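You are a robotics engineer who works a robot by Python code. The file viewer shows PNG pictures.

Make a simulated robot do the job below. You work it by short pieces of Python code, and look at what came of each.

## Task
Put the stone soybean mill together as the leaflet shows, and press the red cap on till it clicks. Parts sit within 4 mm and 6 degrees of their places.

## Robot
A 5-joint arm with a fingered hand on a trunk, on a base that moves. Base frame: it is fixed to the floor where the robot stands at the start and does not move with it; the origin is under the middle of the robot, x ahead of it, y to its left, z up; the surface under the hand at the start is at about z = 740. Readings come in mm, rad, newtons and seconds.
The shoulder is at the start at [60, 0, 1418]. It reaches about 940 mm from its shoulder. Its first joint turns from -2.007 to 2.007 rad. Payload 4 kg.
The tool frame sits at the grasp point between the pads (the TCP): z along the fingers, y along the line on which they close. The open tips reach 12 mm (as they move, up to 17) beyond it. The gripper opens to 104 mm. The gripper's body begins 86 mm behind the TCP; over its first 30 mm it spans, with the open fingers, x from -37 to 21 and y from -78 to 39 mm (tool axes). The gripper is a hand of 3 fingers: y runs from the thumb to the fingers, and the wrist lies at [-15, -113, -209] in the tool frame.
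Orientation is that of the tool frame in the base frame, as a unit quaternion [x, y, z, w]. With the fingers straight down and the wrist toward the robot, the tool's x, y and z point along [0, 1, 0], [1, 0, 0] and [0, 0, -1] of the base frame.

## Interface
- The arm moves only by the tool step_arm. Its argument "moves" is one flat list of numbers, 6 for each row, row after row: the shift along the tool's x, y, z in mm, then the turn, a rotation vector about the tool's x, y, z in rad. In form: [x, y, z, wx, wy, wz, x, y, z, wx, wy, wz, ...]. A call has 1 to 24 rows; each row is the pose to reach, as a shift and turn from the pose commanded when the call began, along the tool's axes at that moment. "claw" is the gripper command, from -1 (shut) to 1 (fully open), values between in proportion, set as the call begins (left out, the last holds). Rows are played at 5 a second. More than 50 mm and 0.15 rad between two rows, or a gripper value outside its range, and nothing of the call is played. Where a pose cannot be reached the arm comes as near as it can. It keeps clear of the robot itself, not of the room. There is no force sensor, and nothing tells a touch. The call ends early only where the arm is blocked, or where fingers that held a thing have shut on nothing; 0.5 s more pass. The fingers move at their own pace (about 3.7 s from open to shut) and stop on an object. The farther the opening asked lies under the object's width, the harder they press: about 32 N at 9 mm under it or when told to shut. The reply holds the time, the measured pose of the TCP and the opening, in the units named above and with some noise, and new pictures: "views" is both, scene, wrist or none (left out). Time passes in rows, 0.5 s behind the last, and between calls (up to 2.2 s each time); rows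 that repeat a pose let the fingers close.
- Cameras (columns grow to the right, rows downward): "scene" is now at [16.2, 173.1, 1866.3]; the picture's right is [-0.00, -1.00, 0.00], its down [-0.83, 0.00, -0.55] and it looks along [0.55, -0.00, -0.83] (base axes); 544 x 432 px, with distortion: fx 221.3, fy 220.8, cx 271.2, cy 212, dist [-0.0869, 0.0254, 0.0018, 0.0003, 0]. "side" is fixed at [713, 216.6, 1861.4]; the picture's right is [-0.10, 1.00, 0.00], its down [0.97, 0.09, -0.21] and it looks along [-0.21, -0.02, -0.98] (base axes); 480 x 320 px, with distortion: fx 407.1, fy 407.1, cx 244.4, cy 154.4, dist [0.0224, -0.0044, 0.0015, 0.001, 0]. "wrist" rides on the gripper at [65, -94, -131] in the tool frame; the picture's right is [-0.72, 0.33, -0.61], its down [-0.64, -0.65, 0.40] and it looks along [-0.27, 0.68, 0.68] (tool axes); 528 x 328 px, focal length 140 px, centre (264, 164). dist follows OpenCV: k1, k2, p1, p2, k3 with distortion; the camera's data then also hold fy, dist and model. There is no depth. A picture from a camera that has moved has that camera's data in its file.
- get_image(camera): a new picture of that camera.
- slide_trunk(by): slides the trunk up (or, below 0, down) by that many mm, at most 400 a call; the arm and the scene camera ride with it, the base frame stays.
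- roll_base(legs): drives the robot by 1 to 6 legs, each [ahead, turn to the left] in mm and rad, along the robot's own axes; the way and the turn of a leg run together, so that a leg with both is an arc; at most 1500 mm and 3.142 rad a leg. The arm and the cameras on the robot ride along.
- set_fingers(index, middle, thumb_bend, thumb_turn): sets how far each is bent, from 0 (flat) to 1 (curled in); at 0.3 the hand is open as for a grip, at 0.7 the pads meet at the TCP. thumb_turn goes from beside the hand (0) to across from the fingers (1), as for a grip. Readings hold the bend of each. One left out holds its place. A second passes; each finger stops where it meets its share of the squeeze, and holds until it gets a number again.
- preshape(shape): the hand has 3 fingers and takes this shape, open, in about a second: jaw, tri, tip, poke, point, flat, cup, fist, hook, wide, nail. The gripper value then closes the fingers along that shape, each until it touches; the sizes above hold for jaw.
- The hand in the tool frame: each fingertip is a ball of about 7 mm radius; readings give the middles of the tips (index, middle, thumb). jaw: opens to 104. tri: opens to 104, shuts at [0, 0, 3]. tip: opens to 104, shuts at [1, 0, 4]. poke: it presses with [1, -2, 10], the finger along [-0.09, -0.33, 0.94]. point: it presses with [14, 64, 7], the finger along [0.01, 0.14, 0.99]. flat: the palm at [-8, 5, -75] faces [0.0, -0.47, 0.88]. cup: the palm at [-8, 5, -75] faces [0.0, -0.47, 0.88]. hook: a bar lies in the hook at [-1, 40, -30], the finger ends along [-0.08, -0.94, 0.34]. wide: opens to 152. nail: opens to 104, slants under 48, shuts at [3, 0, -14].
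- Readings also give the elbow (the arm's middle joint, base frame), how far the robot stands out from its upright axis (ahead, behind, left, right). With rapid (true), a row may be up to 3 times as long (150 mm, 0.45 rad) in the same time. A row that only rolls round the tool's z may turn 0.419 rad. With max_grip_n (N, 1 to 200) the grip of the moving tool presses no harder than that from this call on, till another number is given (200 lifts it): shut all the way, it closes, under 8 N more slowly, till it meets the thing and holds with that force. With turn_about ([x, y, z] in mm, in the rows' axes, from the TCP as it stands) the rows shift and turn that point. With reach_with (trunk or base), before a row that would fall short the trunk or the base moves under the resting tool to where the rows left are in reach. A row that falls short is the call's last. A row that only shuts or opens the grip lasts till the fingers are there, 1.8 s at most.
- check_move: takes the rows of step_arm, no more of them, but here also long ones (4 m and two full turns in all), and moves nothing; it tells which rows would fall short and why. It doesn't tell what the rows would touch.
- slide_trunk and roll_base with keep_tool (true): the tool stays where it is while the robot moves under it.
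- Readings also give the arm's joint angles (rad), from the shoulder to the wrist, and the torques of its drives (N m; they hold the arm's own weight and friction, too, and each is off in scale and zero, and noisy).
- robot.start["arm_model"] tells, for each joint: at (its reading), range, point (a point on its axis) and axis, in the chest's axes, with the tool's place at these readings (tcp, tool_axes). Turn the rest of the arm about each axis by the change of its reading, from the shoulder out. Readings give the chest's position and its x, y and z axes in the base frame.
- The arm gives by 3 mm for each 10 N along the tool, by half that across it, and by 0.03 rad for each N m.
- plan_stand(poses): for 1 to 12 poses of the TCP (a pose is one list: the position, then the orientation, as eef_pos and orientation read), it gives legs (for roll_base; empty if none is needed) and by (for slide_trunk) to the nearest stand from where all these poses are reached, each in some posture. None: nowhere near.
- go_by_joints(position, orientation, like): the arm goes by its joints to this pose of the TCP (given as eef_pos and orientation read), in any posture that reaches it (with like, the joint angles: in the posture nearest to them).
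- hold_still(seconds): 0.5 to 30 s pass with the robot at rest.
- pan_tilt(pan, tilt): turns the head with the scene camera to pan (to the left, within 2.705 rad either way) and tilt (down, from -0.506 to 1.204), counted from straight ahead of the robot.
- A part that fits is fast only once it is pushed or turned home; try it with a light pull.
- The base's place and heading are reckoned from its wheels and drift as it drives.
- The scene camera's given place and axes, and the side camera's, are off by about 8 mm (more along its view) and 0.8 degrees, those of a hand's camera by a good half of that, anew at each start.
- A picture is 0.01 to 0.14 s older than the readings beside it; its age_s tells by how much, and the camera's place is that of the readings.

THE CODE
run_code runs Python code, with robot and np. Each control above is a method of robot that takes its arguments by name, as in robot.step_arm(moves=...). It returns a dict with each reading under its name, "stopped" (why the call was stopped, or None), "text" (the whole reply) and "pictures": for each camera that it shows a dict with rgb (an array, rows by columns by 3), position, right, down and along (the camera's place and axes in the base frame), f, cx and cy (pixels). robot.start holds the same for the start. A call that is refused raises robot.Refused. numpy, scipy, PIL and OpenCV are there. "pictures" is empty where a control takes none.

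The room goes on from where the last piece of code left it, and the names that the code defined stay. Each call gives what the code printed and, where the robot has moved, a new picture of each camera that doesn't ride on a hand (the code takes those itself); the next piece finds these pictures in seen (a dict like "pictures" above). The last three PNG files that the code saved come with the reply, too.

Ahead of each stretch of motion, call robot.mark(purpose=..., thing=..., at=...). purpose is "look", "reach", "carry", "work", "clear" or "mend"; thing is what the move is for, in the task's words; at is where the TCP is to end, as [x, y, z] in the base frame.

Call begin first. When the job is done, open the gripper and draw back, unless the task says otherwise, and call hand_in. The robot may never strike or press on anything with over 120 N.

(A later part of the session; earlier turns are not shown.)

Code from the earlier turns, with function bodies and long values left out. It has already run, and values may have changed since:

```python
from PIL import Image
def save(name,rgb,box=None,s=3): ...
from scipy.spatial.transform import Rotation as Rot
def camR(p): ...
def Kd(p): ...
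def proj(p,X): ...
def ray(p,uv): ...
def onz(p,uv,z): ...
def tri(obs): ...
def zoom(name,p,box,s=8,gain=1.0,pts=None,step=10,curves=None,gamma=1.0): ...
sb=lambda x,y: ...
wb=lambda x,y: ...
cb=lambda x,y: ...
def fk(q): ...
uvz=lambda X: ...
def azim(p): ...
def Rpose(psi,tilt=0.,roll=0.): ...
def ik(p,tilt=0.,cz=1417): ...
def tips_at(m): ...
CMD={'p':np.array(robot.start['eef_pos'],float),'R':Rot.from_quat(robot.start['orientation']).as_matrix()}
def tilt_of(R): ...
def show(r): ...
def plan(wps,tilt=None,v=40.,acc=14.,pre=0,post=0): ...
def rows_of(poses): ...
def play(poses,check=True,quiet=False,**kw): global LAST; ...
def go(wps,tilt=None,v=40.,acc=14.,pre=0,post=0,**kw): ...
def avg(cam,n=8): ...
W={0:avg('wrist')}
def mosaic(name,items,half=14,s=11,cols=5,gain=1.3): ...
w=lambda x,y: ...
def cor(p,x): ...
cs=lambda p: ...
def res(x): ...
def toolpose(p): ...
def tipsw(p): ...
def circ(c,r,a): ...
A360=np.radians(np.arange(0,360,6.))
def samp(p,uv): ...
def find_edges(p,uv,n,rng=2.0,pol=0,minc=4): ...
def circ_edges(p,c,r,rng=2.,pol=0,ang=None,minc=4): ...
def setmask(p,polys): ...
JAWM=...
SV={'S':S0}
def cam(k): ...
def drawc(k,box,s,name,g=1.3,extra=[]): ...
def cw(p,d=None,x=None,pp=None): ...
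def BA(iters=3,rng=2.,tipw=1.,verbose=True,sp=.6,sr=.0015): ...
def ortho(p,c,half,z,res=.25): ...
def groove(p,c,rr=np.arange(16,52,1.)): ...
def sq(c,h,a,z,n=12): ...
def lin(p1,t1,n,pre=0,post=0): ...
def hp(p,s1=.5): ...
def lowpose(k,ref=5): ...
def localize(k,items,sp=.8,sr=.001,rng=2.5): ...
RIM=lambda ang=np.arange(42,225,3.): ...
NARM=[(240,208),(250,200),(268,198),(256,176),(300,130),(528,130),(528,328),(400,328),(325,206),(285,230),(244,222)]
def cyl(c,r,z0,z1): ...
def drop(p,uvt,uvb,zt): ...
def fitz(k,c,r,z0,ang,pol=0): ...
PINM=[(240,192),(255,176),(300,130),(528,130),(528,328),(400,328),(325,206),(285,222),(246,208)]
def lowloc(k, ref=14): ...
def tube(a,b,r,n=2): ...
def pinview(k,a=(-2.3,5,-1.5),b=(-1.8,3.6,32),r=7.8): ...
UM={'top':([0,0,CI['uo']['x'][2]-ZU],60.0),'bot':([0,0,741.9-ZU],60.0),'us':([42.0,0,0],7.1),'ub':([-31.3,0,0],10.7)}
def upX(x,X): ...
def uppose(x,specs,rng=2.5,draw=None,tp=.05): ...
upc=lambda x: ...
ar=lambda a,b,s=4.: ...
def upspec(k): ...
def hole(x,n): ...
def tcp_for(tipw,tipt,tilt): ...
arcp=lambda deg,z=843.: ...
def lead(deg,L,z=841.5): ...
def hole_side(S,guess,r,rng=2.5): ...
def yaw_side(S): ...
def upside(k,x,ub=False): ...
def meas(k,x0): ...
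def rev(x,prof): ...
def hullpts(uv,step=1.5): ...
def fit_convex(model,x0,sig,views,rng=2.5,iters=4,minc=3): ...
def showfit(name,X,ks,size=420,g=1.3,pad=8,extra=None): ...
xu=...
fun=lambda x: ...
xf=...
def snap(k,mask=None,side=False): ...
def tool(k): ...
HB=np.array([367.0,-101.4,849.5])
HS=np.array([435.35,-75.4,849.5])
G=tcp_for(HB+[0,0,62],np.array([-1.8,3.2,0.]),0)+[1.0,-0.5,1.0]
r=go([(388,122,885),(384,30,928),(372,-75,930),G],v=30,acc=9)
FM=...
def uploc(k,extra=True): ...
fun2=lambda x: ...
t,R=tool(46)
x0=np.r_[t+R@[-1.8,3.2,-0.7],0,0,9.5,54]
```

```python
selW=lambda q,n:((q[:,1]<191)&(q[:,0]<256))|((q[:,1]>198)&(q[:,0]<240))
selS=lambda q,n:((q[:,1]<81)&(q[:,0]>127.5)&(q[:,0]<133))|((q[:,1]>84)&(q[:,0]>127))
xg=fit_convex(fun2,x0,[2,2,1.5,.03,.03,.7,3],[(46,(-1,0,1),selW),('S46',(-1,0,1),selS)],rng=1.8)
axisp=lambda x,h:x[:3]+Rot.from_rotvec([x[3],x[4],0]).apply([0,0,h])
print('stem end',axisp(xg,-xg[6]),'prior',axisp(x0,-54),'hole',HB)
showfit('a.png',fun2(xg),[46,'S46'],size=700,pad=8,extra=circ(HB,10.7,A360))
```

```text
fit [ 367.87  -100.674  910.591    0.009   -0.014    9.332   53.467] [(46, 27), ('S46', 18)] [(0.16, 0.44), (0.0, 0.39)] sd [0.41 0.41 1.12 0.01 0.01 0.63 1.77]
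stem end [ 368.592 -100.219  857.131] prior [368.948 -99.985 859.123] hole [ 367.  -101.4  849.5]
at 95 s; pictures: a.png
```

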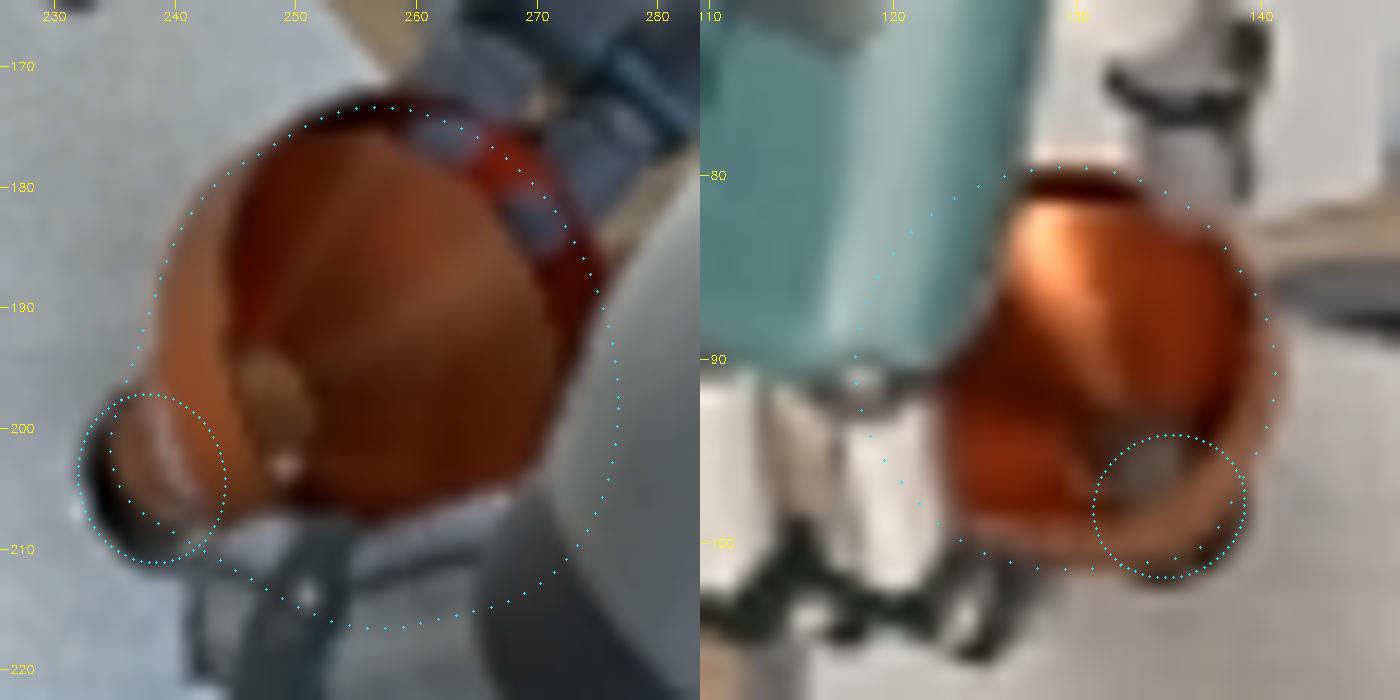

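```python
t,R=tool(46); stem_t=R.T@(0.5*(axisp(xg,-xg[6])+axisp(x0,-54))-t)
r=go([CMD['p']+[-1.4,-1.2,-7]],v=3,acc=3); snap(47,FM,side=True); uploc(47)
t,R=tool(47); print('stem',t+R@stem_t,'hole',HB)
x0=np.r_[t+R@[-1.8,3.2,-0.7],0,0,9.5,54]
showfit('a.png',fun2(x0),[47,'S47'],size=700,pad=8,extra=circ(HB,10.7,A360[::3]))
```

```text
t 96.5 pos [363.7, -98.6, 904.6] cmd [ 364.2 -100.3  905.5] rot err(tool) [ 0.002  0.001 -0.003] open 47.3 stopped None
  tips [[6.4, 30.9, 4.1], [-10.6, 31.6, 4.3], [0.3, -31.7, 3.0]] tq [0.49, -15.62, 1.4, 1.17, -0.07, -0.73, 0.1] bend [0.52, 0.52, 0.51, 1.0] chest [-0.2, -0.7, 1332.0]
view 47 tcp [364.  -98.6 905.3]
loc 47 [ 0.24  0.44 -0.72] [47, 18, 24, 15] rms 0.22
stem [ 366.265 -101.581  850.387] hole [ 367.  -101.4  849.5]
at 97 s; pictures: scene, side, a.png
```

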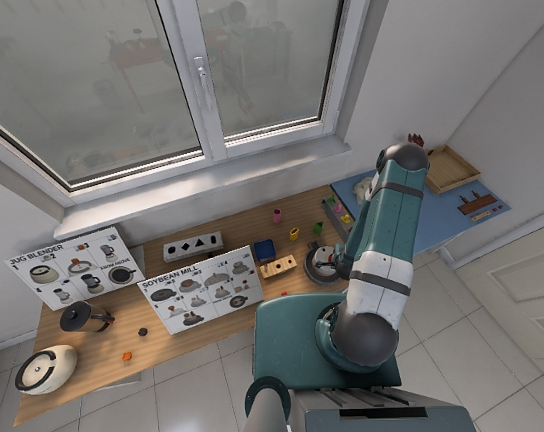

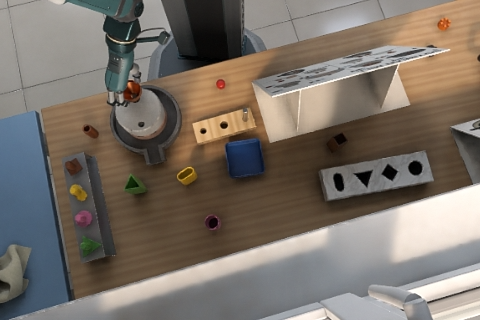

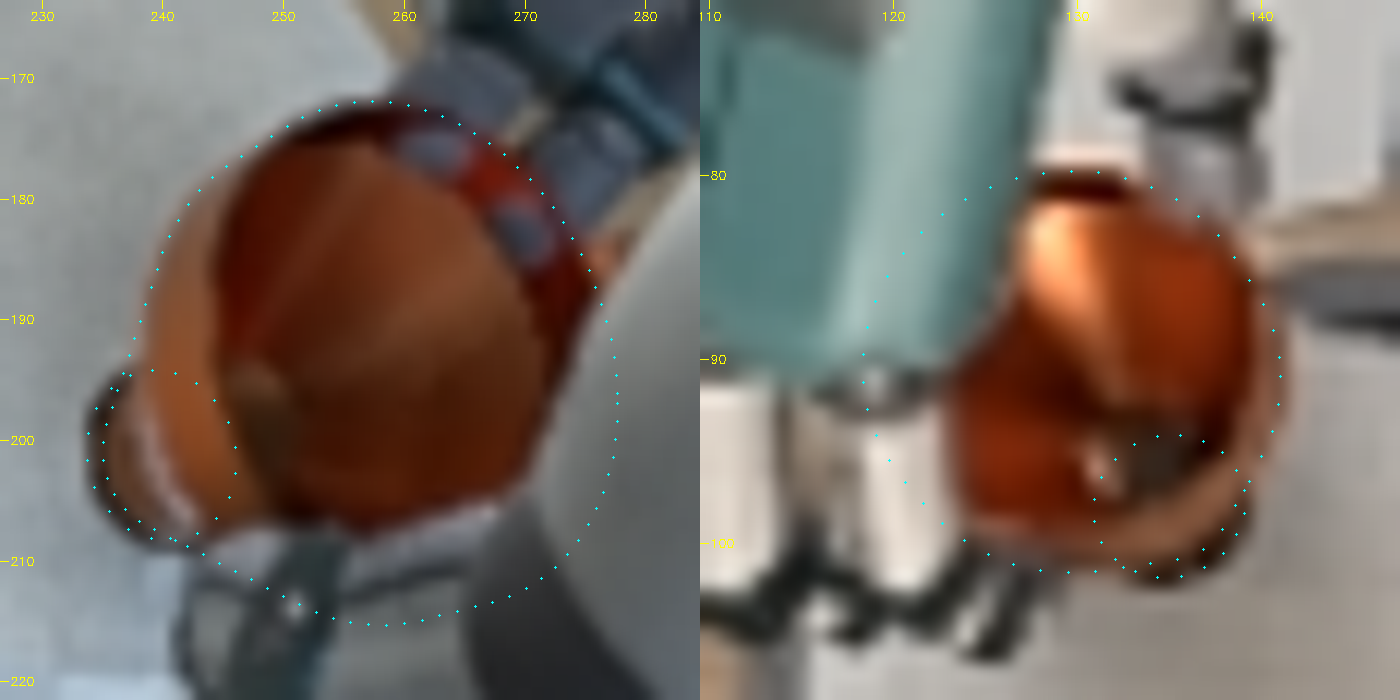

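```python
r=go([CMD['p']+[0.6,0,-19]],v=3.5,acc=3); snap(48,FM,side=True); uploc(48)
t,R=tool(48); print('stem',t+R@stem_t,'hole',HB)
x0=np.r_[t+R@[-1.8,3.2,-0.7],0,0,9.5,54]; print(x0)
showfit('a.png',fun2(x0),[48,'S48'],size=600,pad=8,extra=circ(HB,10.7,A360[::3]))
# the rod, from pictures already taken
rodm=lambda x:rev(x,[(x[5]-1,0),(x[5],-1),(x[5],-x[6])])
print(tri([(cam(45),(222.8,159.0)),(cam(42),w(612,462)),(cam('S47'),(244.7,109.7))]))
showfit('b.png',rodm(np.array([368,187.5,840,0,0,6.3,76])),[45,18,'S47'],size=500,g=1.0)
```

```text
t 98.2 pos [364.4, -99.5, 886.4] cmd [ 364.8 -100.3  886.5] rot err(tool) [ 0.003 -0.001 -0.004] open 47.3 stopped None
  tips [[6.4, 30.9, 4.1], [-10.6, 31.6, 4.3], [0.3, -31.7, 3.0]] tq [0.89, -14.89, 1.28, 1.43, -0.05, -0.19, 0.03] bend [0.52, 0.52, 0.51, 1.0] chest [-0.5, -0.5, 1332.1]
view 48 tcp [364.1 -99.2 887.5]
loc 48 [ 0.45  0.47 -1.18] [47, 18, 24, 15] rms 0.21
stem [ 366.023 -101.755  832.687] hole [ 367.  -101.4  849.5]
[ 366.243 -101.53   887.682    0.       0.       9.5     54.   ]
(array([368.152, 187.764, 840.48 ]), [array([-0. , -0.2]), array([0.5, 0.6]), array([ 0.3, -0. ])])
at 98 s; pictures: scene, side, a.png, b.png
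```

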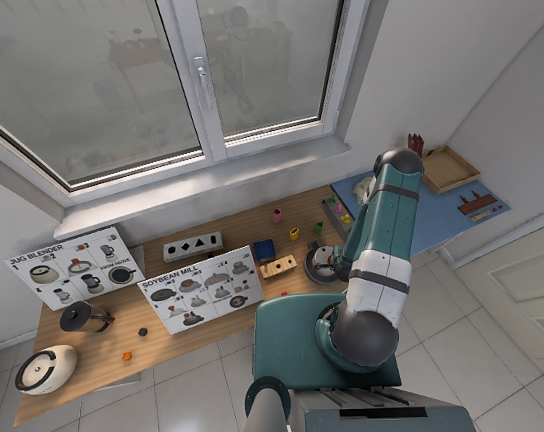

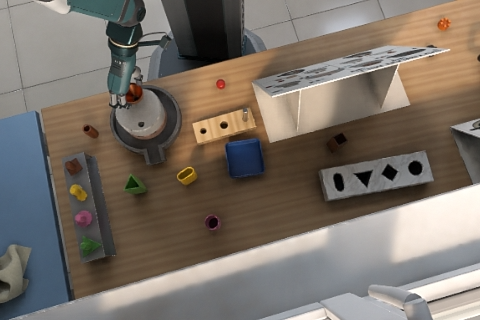

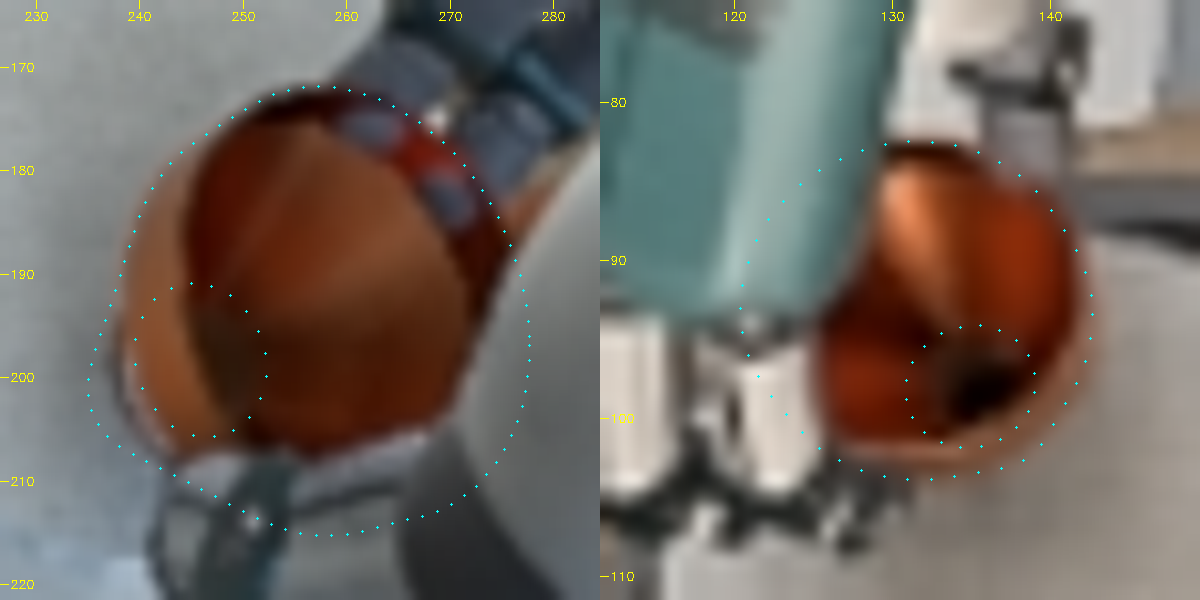

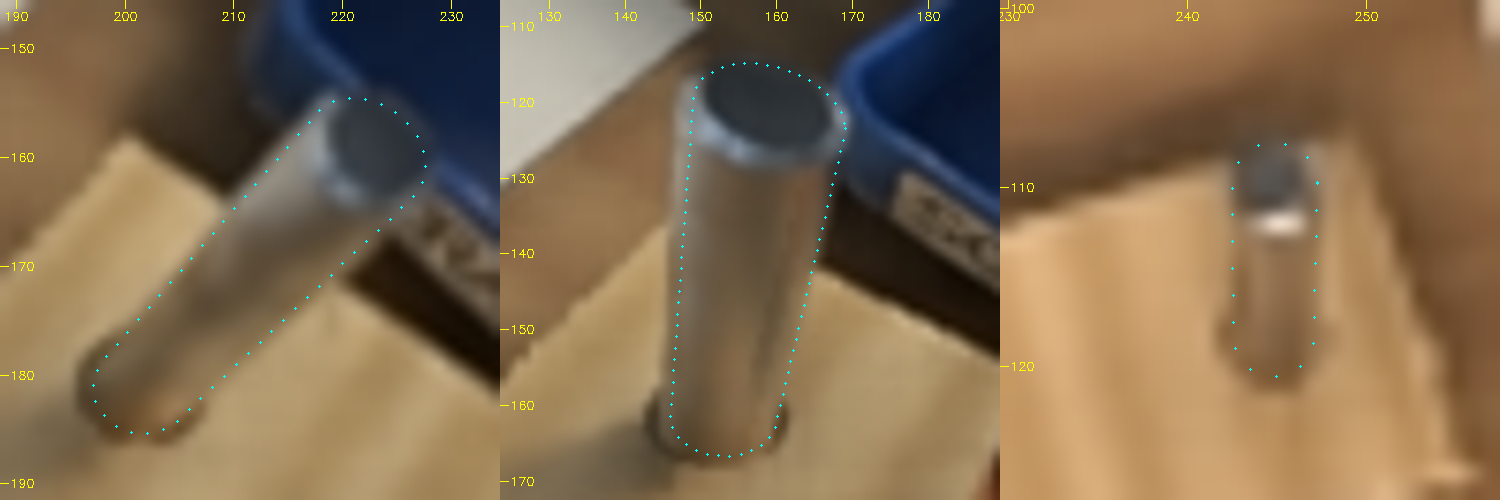

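```python
robot.mark(purpose='clear',thing='funnel',at=[365,-100,920])
r=go([CMD['p']+[0,0,34]],v=14,acc=6,pre=4,claw=0.4); snap(49,[JAWM])
robot.mark(purpose='reach',thing='long handle rod',at=[365,188,822])
G=tcp_for(np.array([368.2,187.9,822]),np.array([-2.3,4.3,0.]),0)+[1.0,-0.2,0.5]
r=go([(368,0,925),(366,140,895),G+[0,0,42]],v=36,acc=11,claw=-0.3); snap(50,[NARM],side=True)
xr=fit_convex(rodm,[368.2,187.9,840.5,0,0,6.7,76],[2,2,1,.02,.02,.3,.1],[(k,0,lambda q,n:q[:,1]<q[:,1].max()-.2*np.ptp(q[:,1])) for k in (45,18,15)],rng=1.5)
showfit('a.png',rodm(xr),[50,45],size=600,pad=20,g=1.0)
xf2=fit_convex(fun,[366.8,-101.4,888,0,0,26.7,12],[3,3,3,.03,.03,.3,1],[(49,(-1,0,1),None),('S50',(-1,0,1),None)])
showfit('b.png',fun(xf2),[49,'S50'],size=500)
```

```text
t 101.3 pos [364.2, -101.8, 920.3] cmd [ 364.8 -100.3  920.5] rot err(tool) [ 0.002 -0.003 -0.003] open 72.9 stopped None
  tips [[6.2, 43.8, 3.9], [-11.2, 42.9, 4.4], [0.5, -44.9, 2.2]] tq [-0.19, -15.77, 1.57, 1.06, -0.04, -0.55, 0.1] bend [0.42, 0.42, 0.42, 0.99] chest [-0.2, -0.7, 1332.0]
view 49 tcp [ 364.2 -101.5  920.8]
t 104.1 pos [363.1, 187.1, 864.4] cmd [364.3 187.6 864.5] rot err(tool) [0.004 0.002 0.002] open 37.7 stopped None
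  tips [[6.5, 24.4, 4.2], [-11.3, 24.4, 4.3], [0.3, -26.6, 3.9]] tq [0.12, -15.57, 1.35, 0.62, -0.05, -0.67, 0.04] bend [0.56, 0.57, 0.55, 1.0] chest [-0.2, -0.5, 1332.0]
view 50 tcp [363.4 187.  864.7]
fit [365.747 185.17  845.066   0.056  -0.021   6.183  76.   ] [(45, 42), (18, 52), (15, 56)] [(-0.12, 0.62), (-0.16, 0.73), (0.27, 0.64)] sd [0.2  0.21 0.44 0.01 0.01 0.09 0.1 ]
fit [ 365.64  -101.956  886.822    0.189   -0.11    25.653   11.832] [(49, 61), ('S50', 43)] [(-0.01, 0.58), (-0.03, 0.57)] sd [0.22 0.3  0.62 0.03 0.03 0.19 0.86]
at 104 s; pictures: scene, side, a.png, b.png
```

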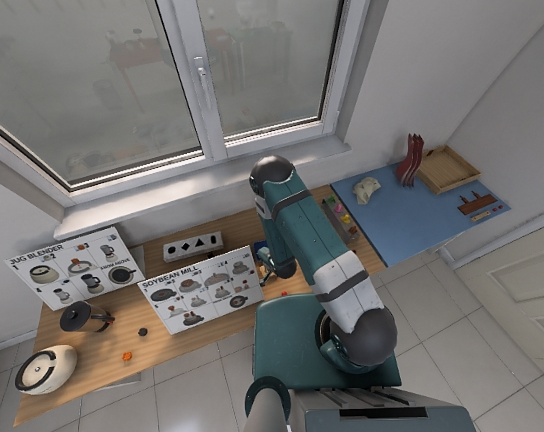

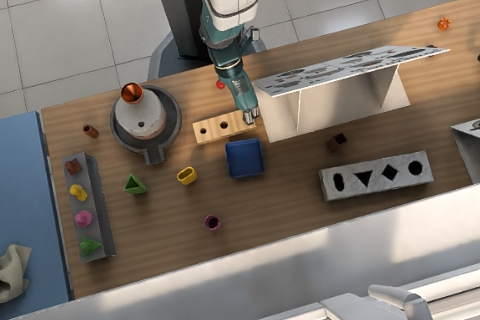

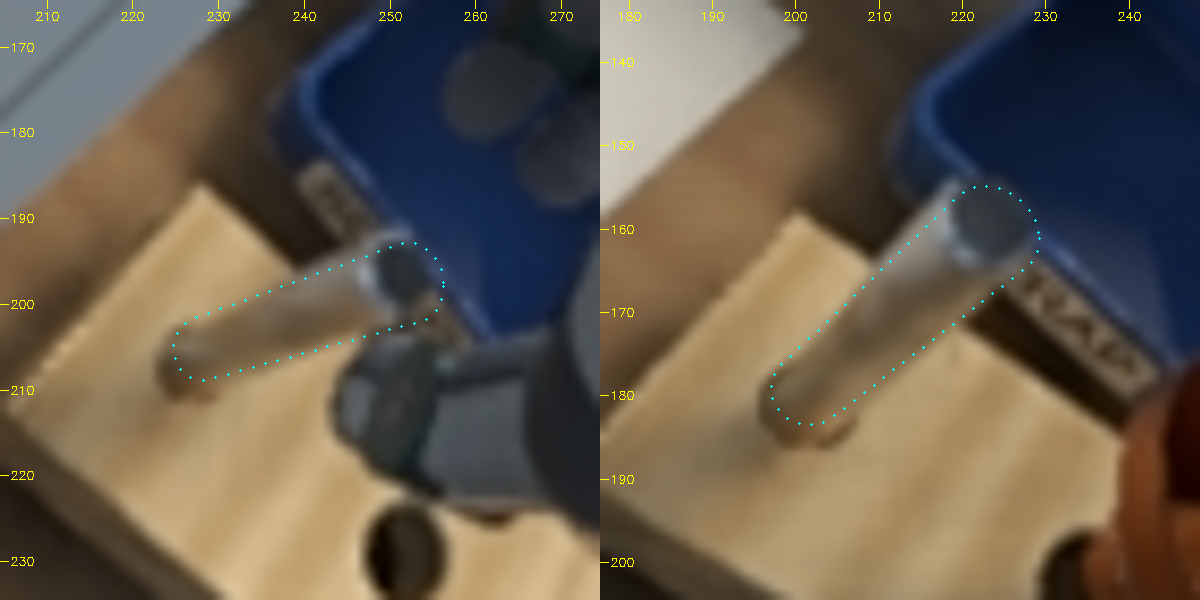

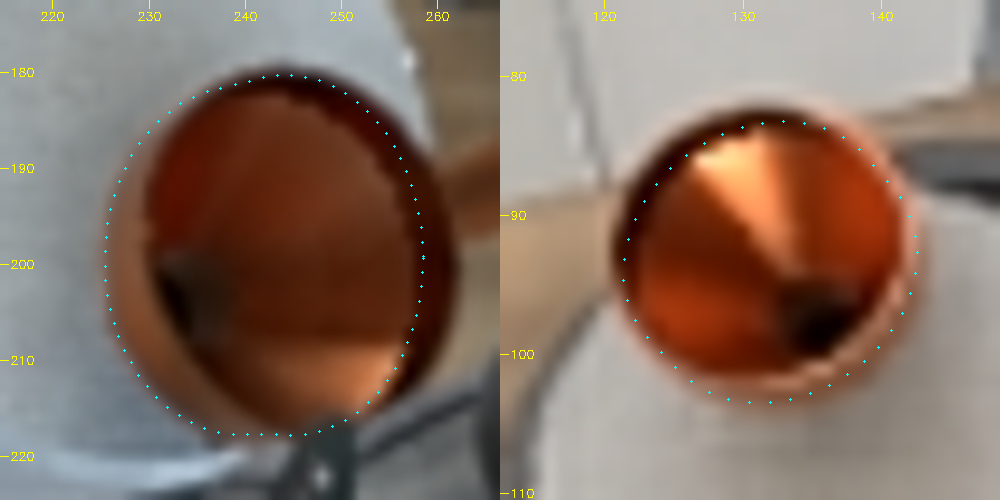

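```python
uploc(49)
xf2=fit_convex(fun,[366.8,-101.4,888,0,0,26.7,12],[3,3,3,.03,.03,.3,1],[(49,(0,.7,.7),None),('S50',(0,.7,.7),None)])
T=tri([(cam(45),(222.8,159.0)),(cam(50),(250.6,195.4)),(cam(18),(158.7,120.8)),(cam('S47'),(244.7,109.7))]); print(T)
Bt=tri([(cam(45),(201.4,181.2)),(cam(50),(227.4,206.6)),(cam(18),(152,161.8)),(cam('S47'),(244.9,118.4))]); print(Bt)
t,R=tool(50); print(R.T@(T[0]-t),R.T@(Bt[0]-t),R.T@(onz(cam(50),(250.6,195.4),840.5)-t))
```

```text
loc 49 [ 0.17  0.83 -0.46] [47, 18, 24, 15] rms 0.25
fit [ 366.171 -101.326  888.728   -0.016    0.009   26.282   14.288] [(49, 61), ('S50', 44)] [(-0.01, 0.24), (0.14, 0.34)] sd [0.23 0.27 0.64 0.02 0.02 0.22 1.14]
(array([367.977, 187.808, 839.681]), [array([-0.4,  0.2]), array([0.5, 0.4]), array([0.5, 0. ]), array([0.3, 0. ])])
(array([367.56 , 187.783, 763.848]), [array([-0.2,  0.1]), array([-0.1, -0.1]), array([ 0.6, -0. ]), array([ 0. , -0.1])])
[-1.575  4.503 24.978] [ -1.416   4.376 100.812] [-0.36   4.019 24.161]
at 104 s; pictures: none, as the robot has not moved
```

```python
r=go([CMD['p']+CMD['R']@[1.1,0.4,42]],v=12,acc=5,claw=-0.5); snap(51,[NARM])
t,R=tool(51); print(R.T@(T[0]-t))
r=play(lin(CMD['p'],None,1),claw=-1,max_grip_n=12); snap(52,[PINM])
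xr=np.array([367.9,187.9,840,0,0,6.7,76])
showfit('a.png',rodm(xr),[51,52],size=700,pad=10,g=1.1)
```

```text
t 105.6 pos [363.1, 188.6, 820.8] cmd [364.1 188.8 822.5] rot err(tool) [0.004 0.002 0.003] open 23.3 stopped None
  tips [[5.5, 20.4, 4.5], [-11.1, 20.2, 3.7], [-0.2, -20.6, 3.1]] tq [0.01, -16.81, 1.36, 1.2, -0.02, -0.66, 0.14] bend [0.6, 0.6, 0.61, 1.0] chest [-0.2, -0.4, 1332.0]
view 51 tcp [363.8 189.  822.4]
[ -3.061   2.995 -17.287]
t 106.9 pos [362.8, 188.4, 820.9] cmd [364.1 188.8 822.5] rot err(tool) [0.004 0.002 0.003] open 2.8 stopped None
  tips [[6.1, 10.0, 3.7], [-12.4, 9.6, 4.8], [-0.2, -10.2, 2.5]] tq [0.45, -16.42, 1.15, 0.75, -0.01, -0.61, 0.08] bend [0.68, 0.67, 0.69, 1.0] chest [-0.3, -0.5, 1332.0]
view 52 tcp [363.5 188.8 822.5]
at 107 s; pictures: scene, side, a.png
```

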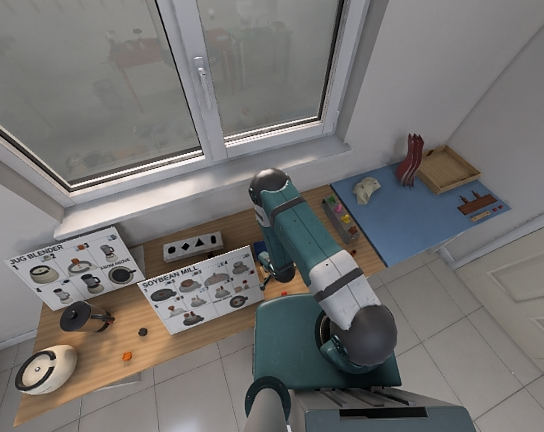

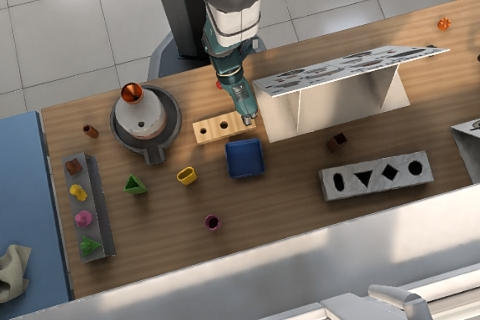

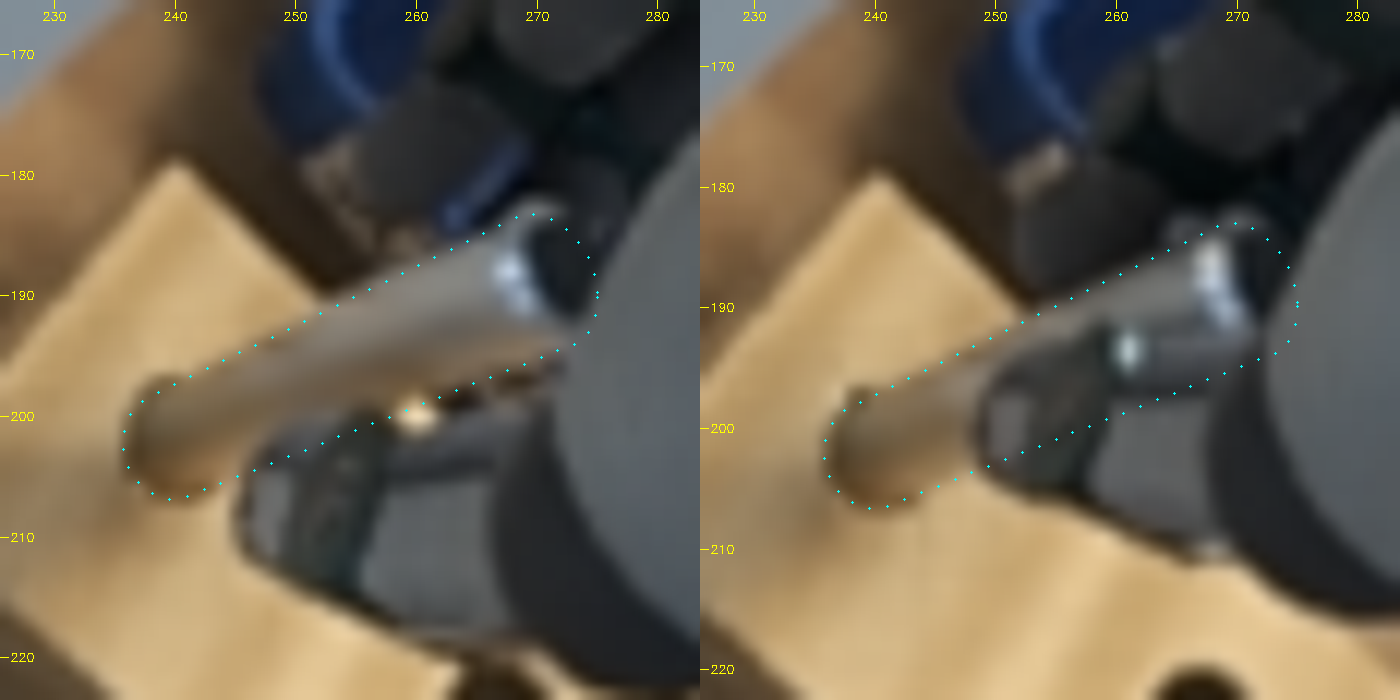

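```python
robot.mark(purpose='carry',thing='long handle rod',at=[433,-72,910])
r=go([CMD['p']+[0,0,34]],v=9,acc=4); snap(53,[PINM],side=True)
showfit('a.png',rodm(xr+[0,0,34,0,0,0,20]),[53,'S53'],size=700,pad=14,g=1.1)
```

```text
t 108.4 pos [362.9, 188.0, 855.9] cmd [364.1 188.8 856.5] rot err(tool) [0.004 0.002 0.003] open 4.0 stopped None
  tips [[6.9, 9.3, 4.3], [-10.8, 9.4, 5.3], [-0.2, -10.2, 2.5]] tq [0.27, -16.65, 1.49, 0.59, -0.03, -0.68, 0.04] bend [0.7, 0.67, 0.69, 1.0] chest [-0.2, -0.4, 1332.0]
view 53 tcp [363.  188.5 857.1]
at 108 s; pictures: scene, side, a.png
```

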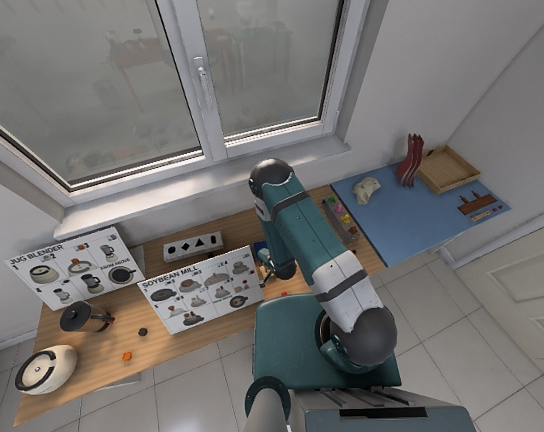

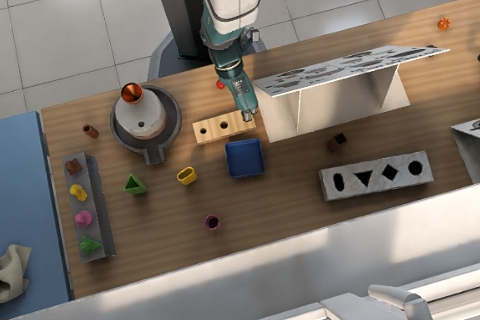

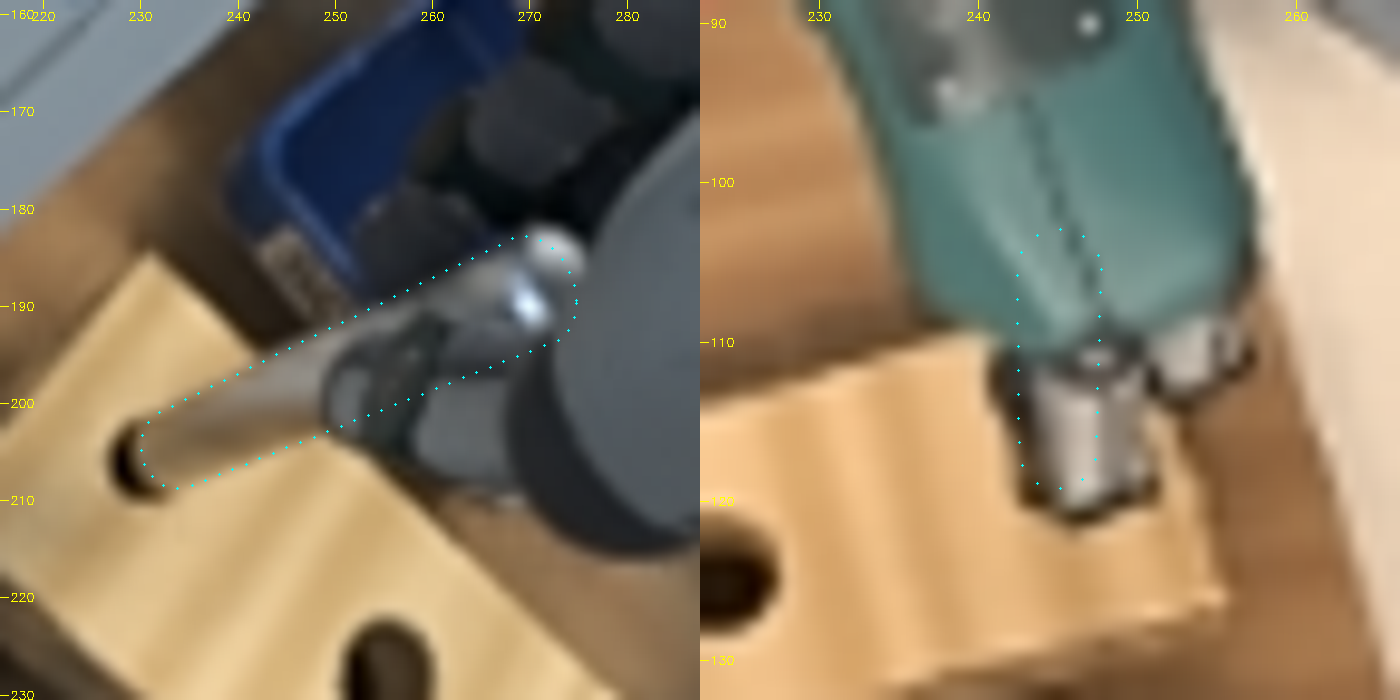

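```python
G=tcp_for(HS+[0,0,90],np.array([-2.7,3.6,0.]),0)+[0.8,-0.5,1.0]
r=go([(368,175,905),(410,60,950),(432,-50,955),G],v=30,acc=8); snap(54,[PINM],side=True)
def uploc2(k):
    localize(k,[RIM(np.arange(45,190,3.)),(np.r_[xu[:2],xu[2]+UM['bot'][0][2],60],(1,0,-1),ar(80,150)),(np.r_[xu[:2],xu[2]+UM['top'][0][2],60],-1,np.r_[ar(20,50),ar(-90,-30)])],sp=1.2)
uploc2(54)
t,R=tool(54); x0=np.r_[t+R@[-2.7,3.6,-17.5],0,0,6.7,96]; print(x0)
showfit('a.png',rodm(x0),[54,'S54'],size=750,pad=8,g=1.1,extra=circ(HS,7.3,A360[::3]))
A=zoom(None,W[54],(222,174,282,218),13,1.1); B_=zoom(None,SV['S54'],(122,100,155,133),17.34,1.1); Image.fromarray(np.hstack([A[:572],B_[:572]])).save('b.png')
```

```text
t 112.0 pos [432.8, -72.3, 938.5] cmd [433.3 -72.4 940.5] rot err(tool) [-0.003  0.    -0.001] open 3.6 stopped None
  tips [[6.7, 7.5, 3.7], [-9.8, 10.7, 5.0], [-0.2, -10.2, 2.5]] tq [0.56, -16.7, 1.56, -0.55, 0.0, -0.65, 0.07] bend [0.7, 0.67, 0.69, 1.0] chest [-0.2, -0.6, 1332.0]
view 54 tcp [433.  -71.9 938.9]
loc 54 [ 0.32  0.44 -0.62] [49, 18, 21] rms 0.18
[436.081 -74.711 955.526   0.      0.      6.7    96.   ]
at 112 s; pictures: scene, side, a.png, b.png
```

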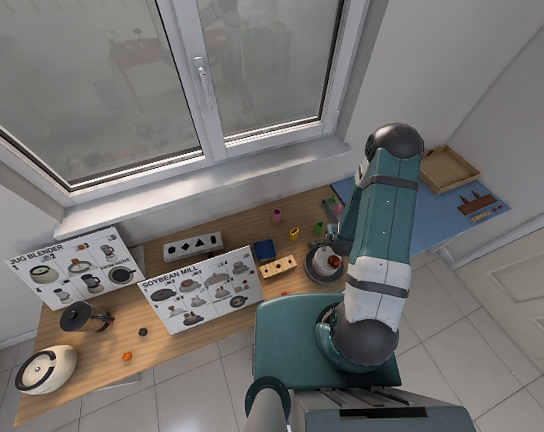

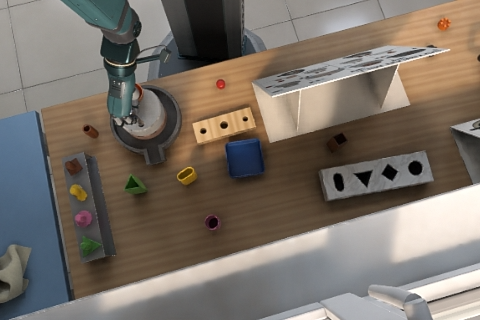

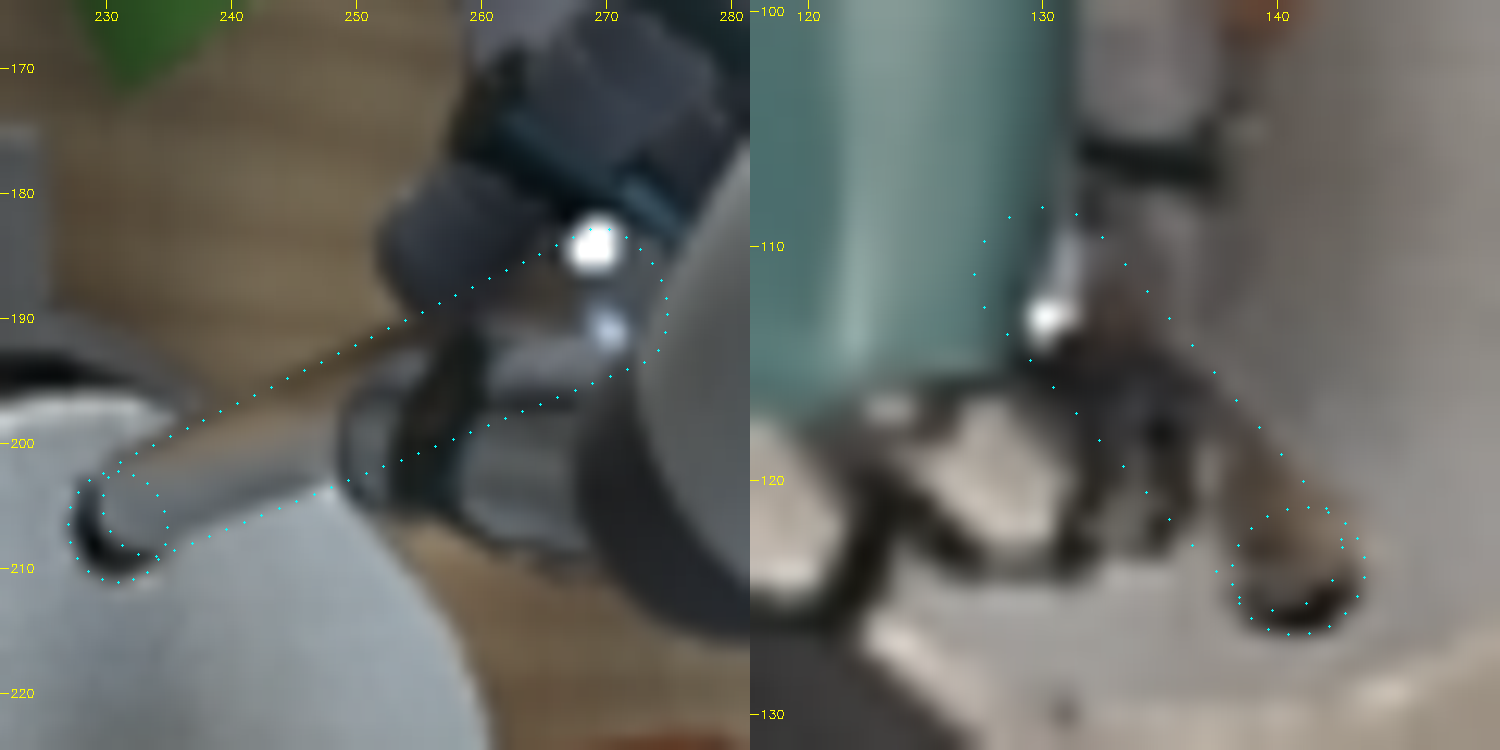

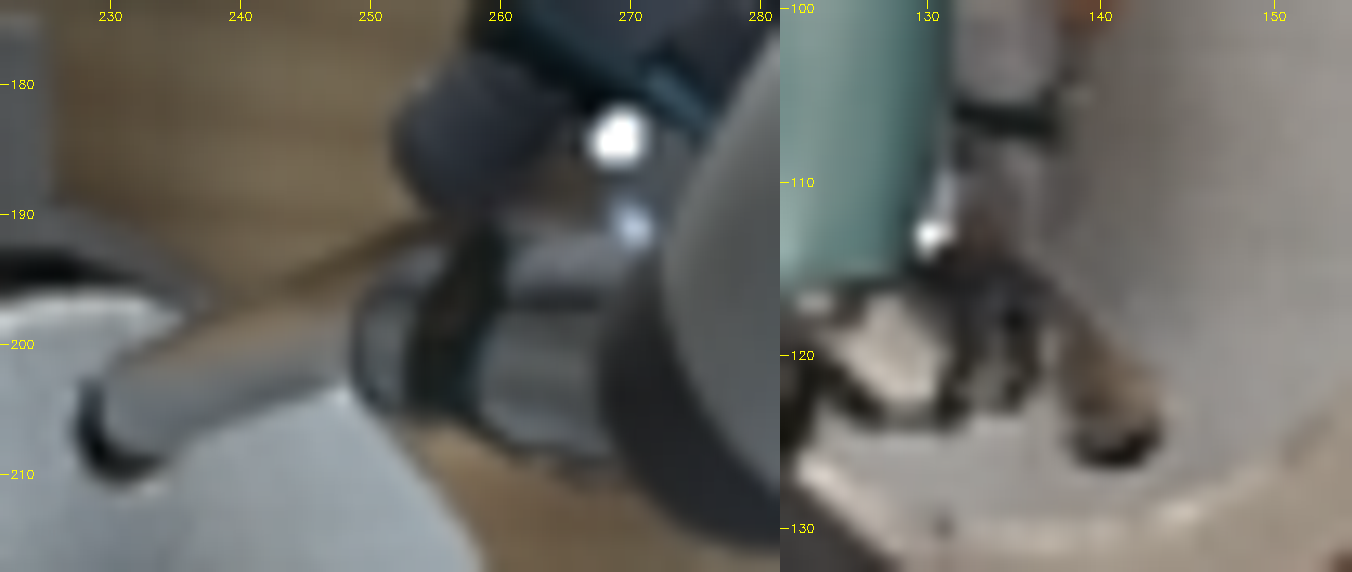

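```python
def rodview(k):
    snap(k,[PINM],side=True); uploc2(k)
    t,R=tool(k); x0=np.r_[t+R@[-2.7,3.6,-17.5],0,0,6.7,96]; print(x0)
    showfit('a.png',rodm(x0),[k,'S%d'%k],size=750,pad=8,g=1.1,extra=circ(HS,7.3,A360[::3]))
    A=zoom(None,W[k],(222,190,252,220),22,1.3,step=5); B_=zoom(None,SV['S%d'%k],(130,112,150,132),33,1.3,step=5); Image.fromarray(np.hstack([A,B_])).save('b.png')
r=go([CMD['p']+[-0.8,-1.5,-8]],v=3,acc=3); rodview(55)
```

```text
t 113.1 pos [430.8, -74.0, 930.0] cmd [432.5 -73.9 932.5] rot err(tool) [-0.003 -0.002 -0.005] open 3.6 stopped None
  tips [[6.7, 7.5, 3.7], [-9.8, 10.7, 5.0], [-0.2, -10.2, 2.5]] tq [0.01, -16.38, 1.53, -0.56, -0.03, -0.82, 0.12] bend [0.7, 0.67, 0.69, 1.0] chest [-0.1, -0.6, 1332.0]
view 55 tcp [431.5 -73.3 931.1]
loc 55 [ 0.06 -0.53 -0.53] [49, 18, 20] rms 0.14
[434.944 -76.678 948.629   0.      0.      6.7    96.   ]
at 113 s; pictures: scene, side, a.png, b.png
```

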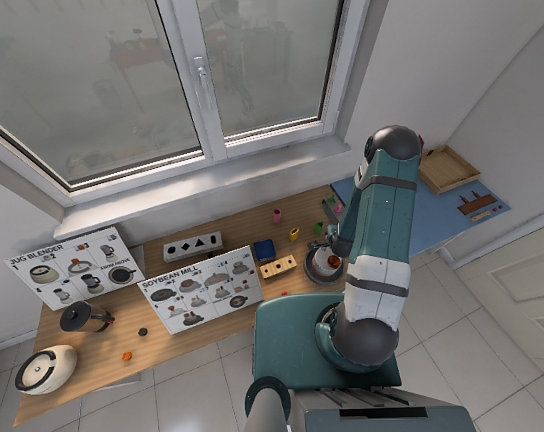

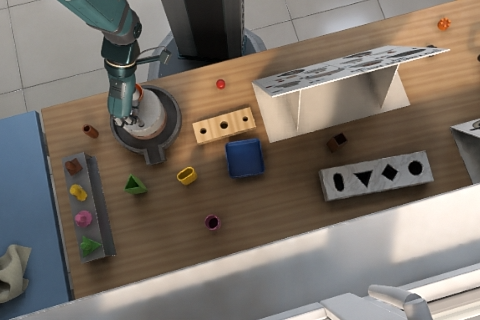

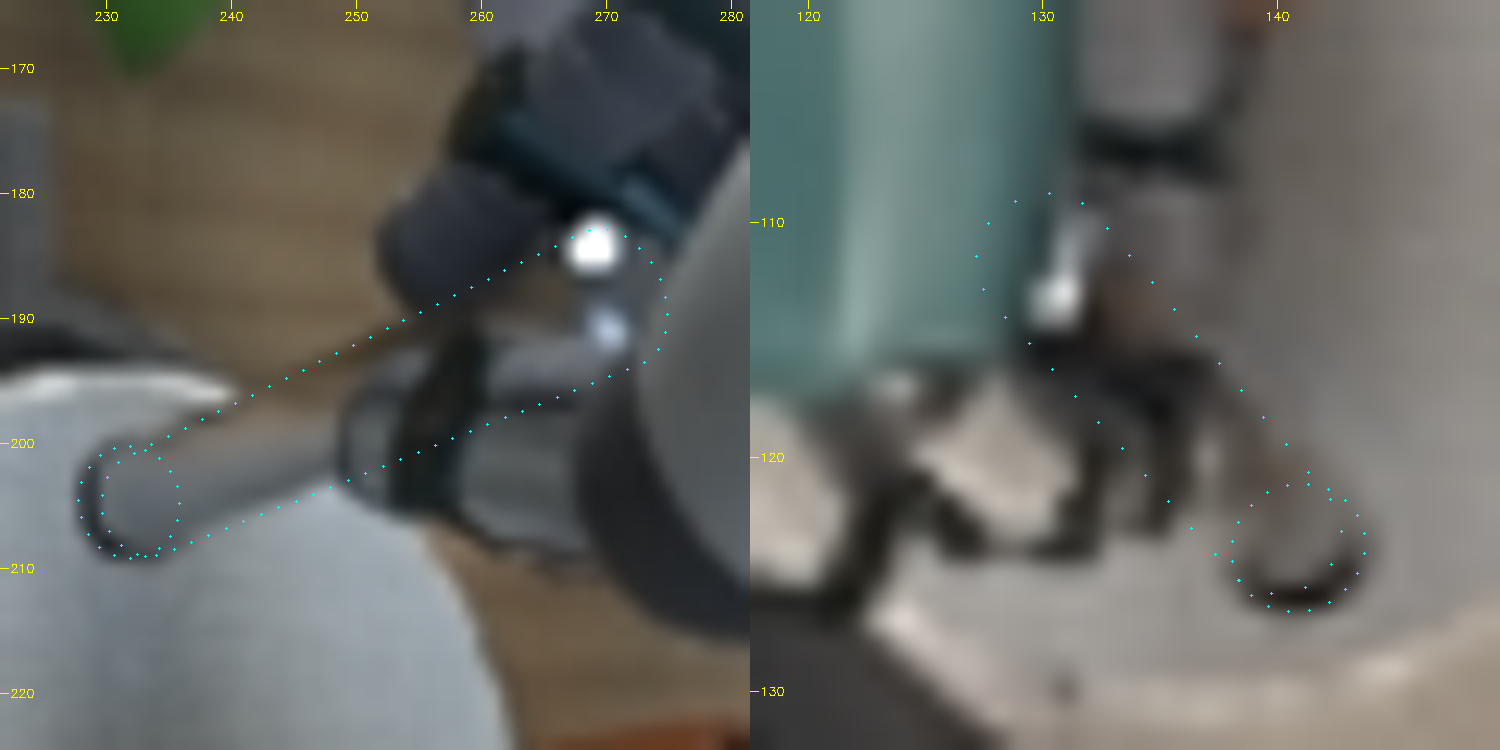

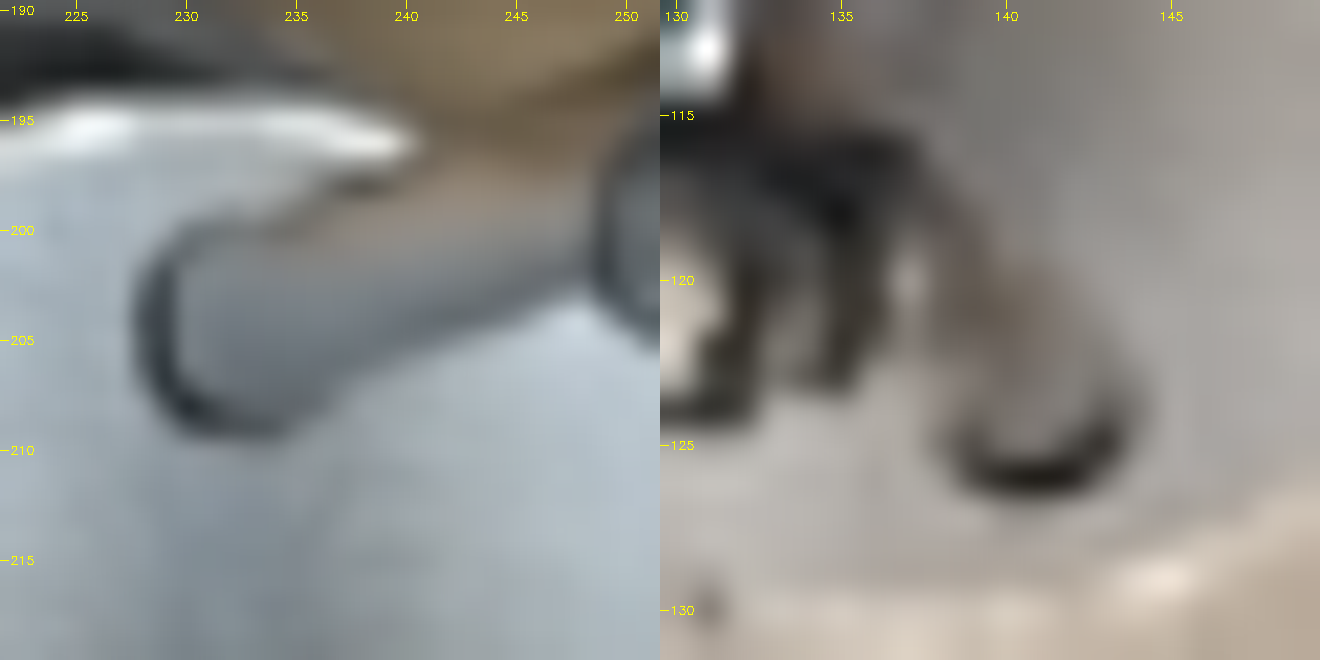

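```python
robot.mark(purpose='work',thing='long handle rod',at=[433,-74,908])
r=go([CMD['p']+[0.6,0.2,-1.5],CMD['p']+[0.7,0.3,-11]],v=2.5,acc=2.5); rodview(56)
```

```text
t 114.6 pos [432.4, -74.4, 920.3] cmd [433.2 -73.6 921.5] rot err(tool) [-0.003 -0.002 -0.001] open 4.7 stopped None
  tips [[6.7, 7.5, 3.7], [-11.0, 9.9, 3.9], [-0.2, -10.2, 2.5]] tq [0.04, -15.96, 1.24, -0.52, -0.03, -0.65, 0.14] bend [0.7, 0.68, 0.68, 1.0] chest [-0.2, -0.7, 1332.0]
view 56 tcp [432.8 -73.6 920.6]
loc 56 [-0.53 -0.59  0.05] [49, 18, 19] rms 0.15
[435.33  -77.033 937.793   0.      0.      6.7    96.   ]
at 115 s; pictures: scene, side, a.png, b.png
```

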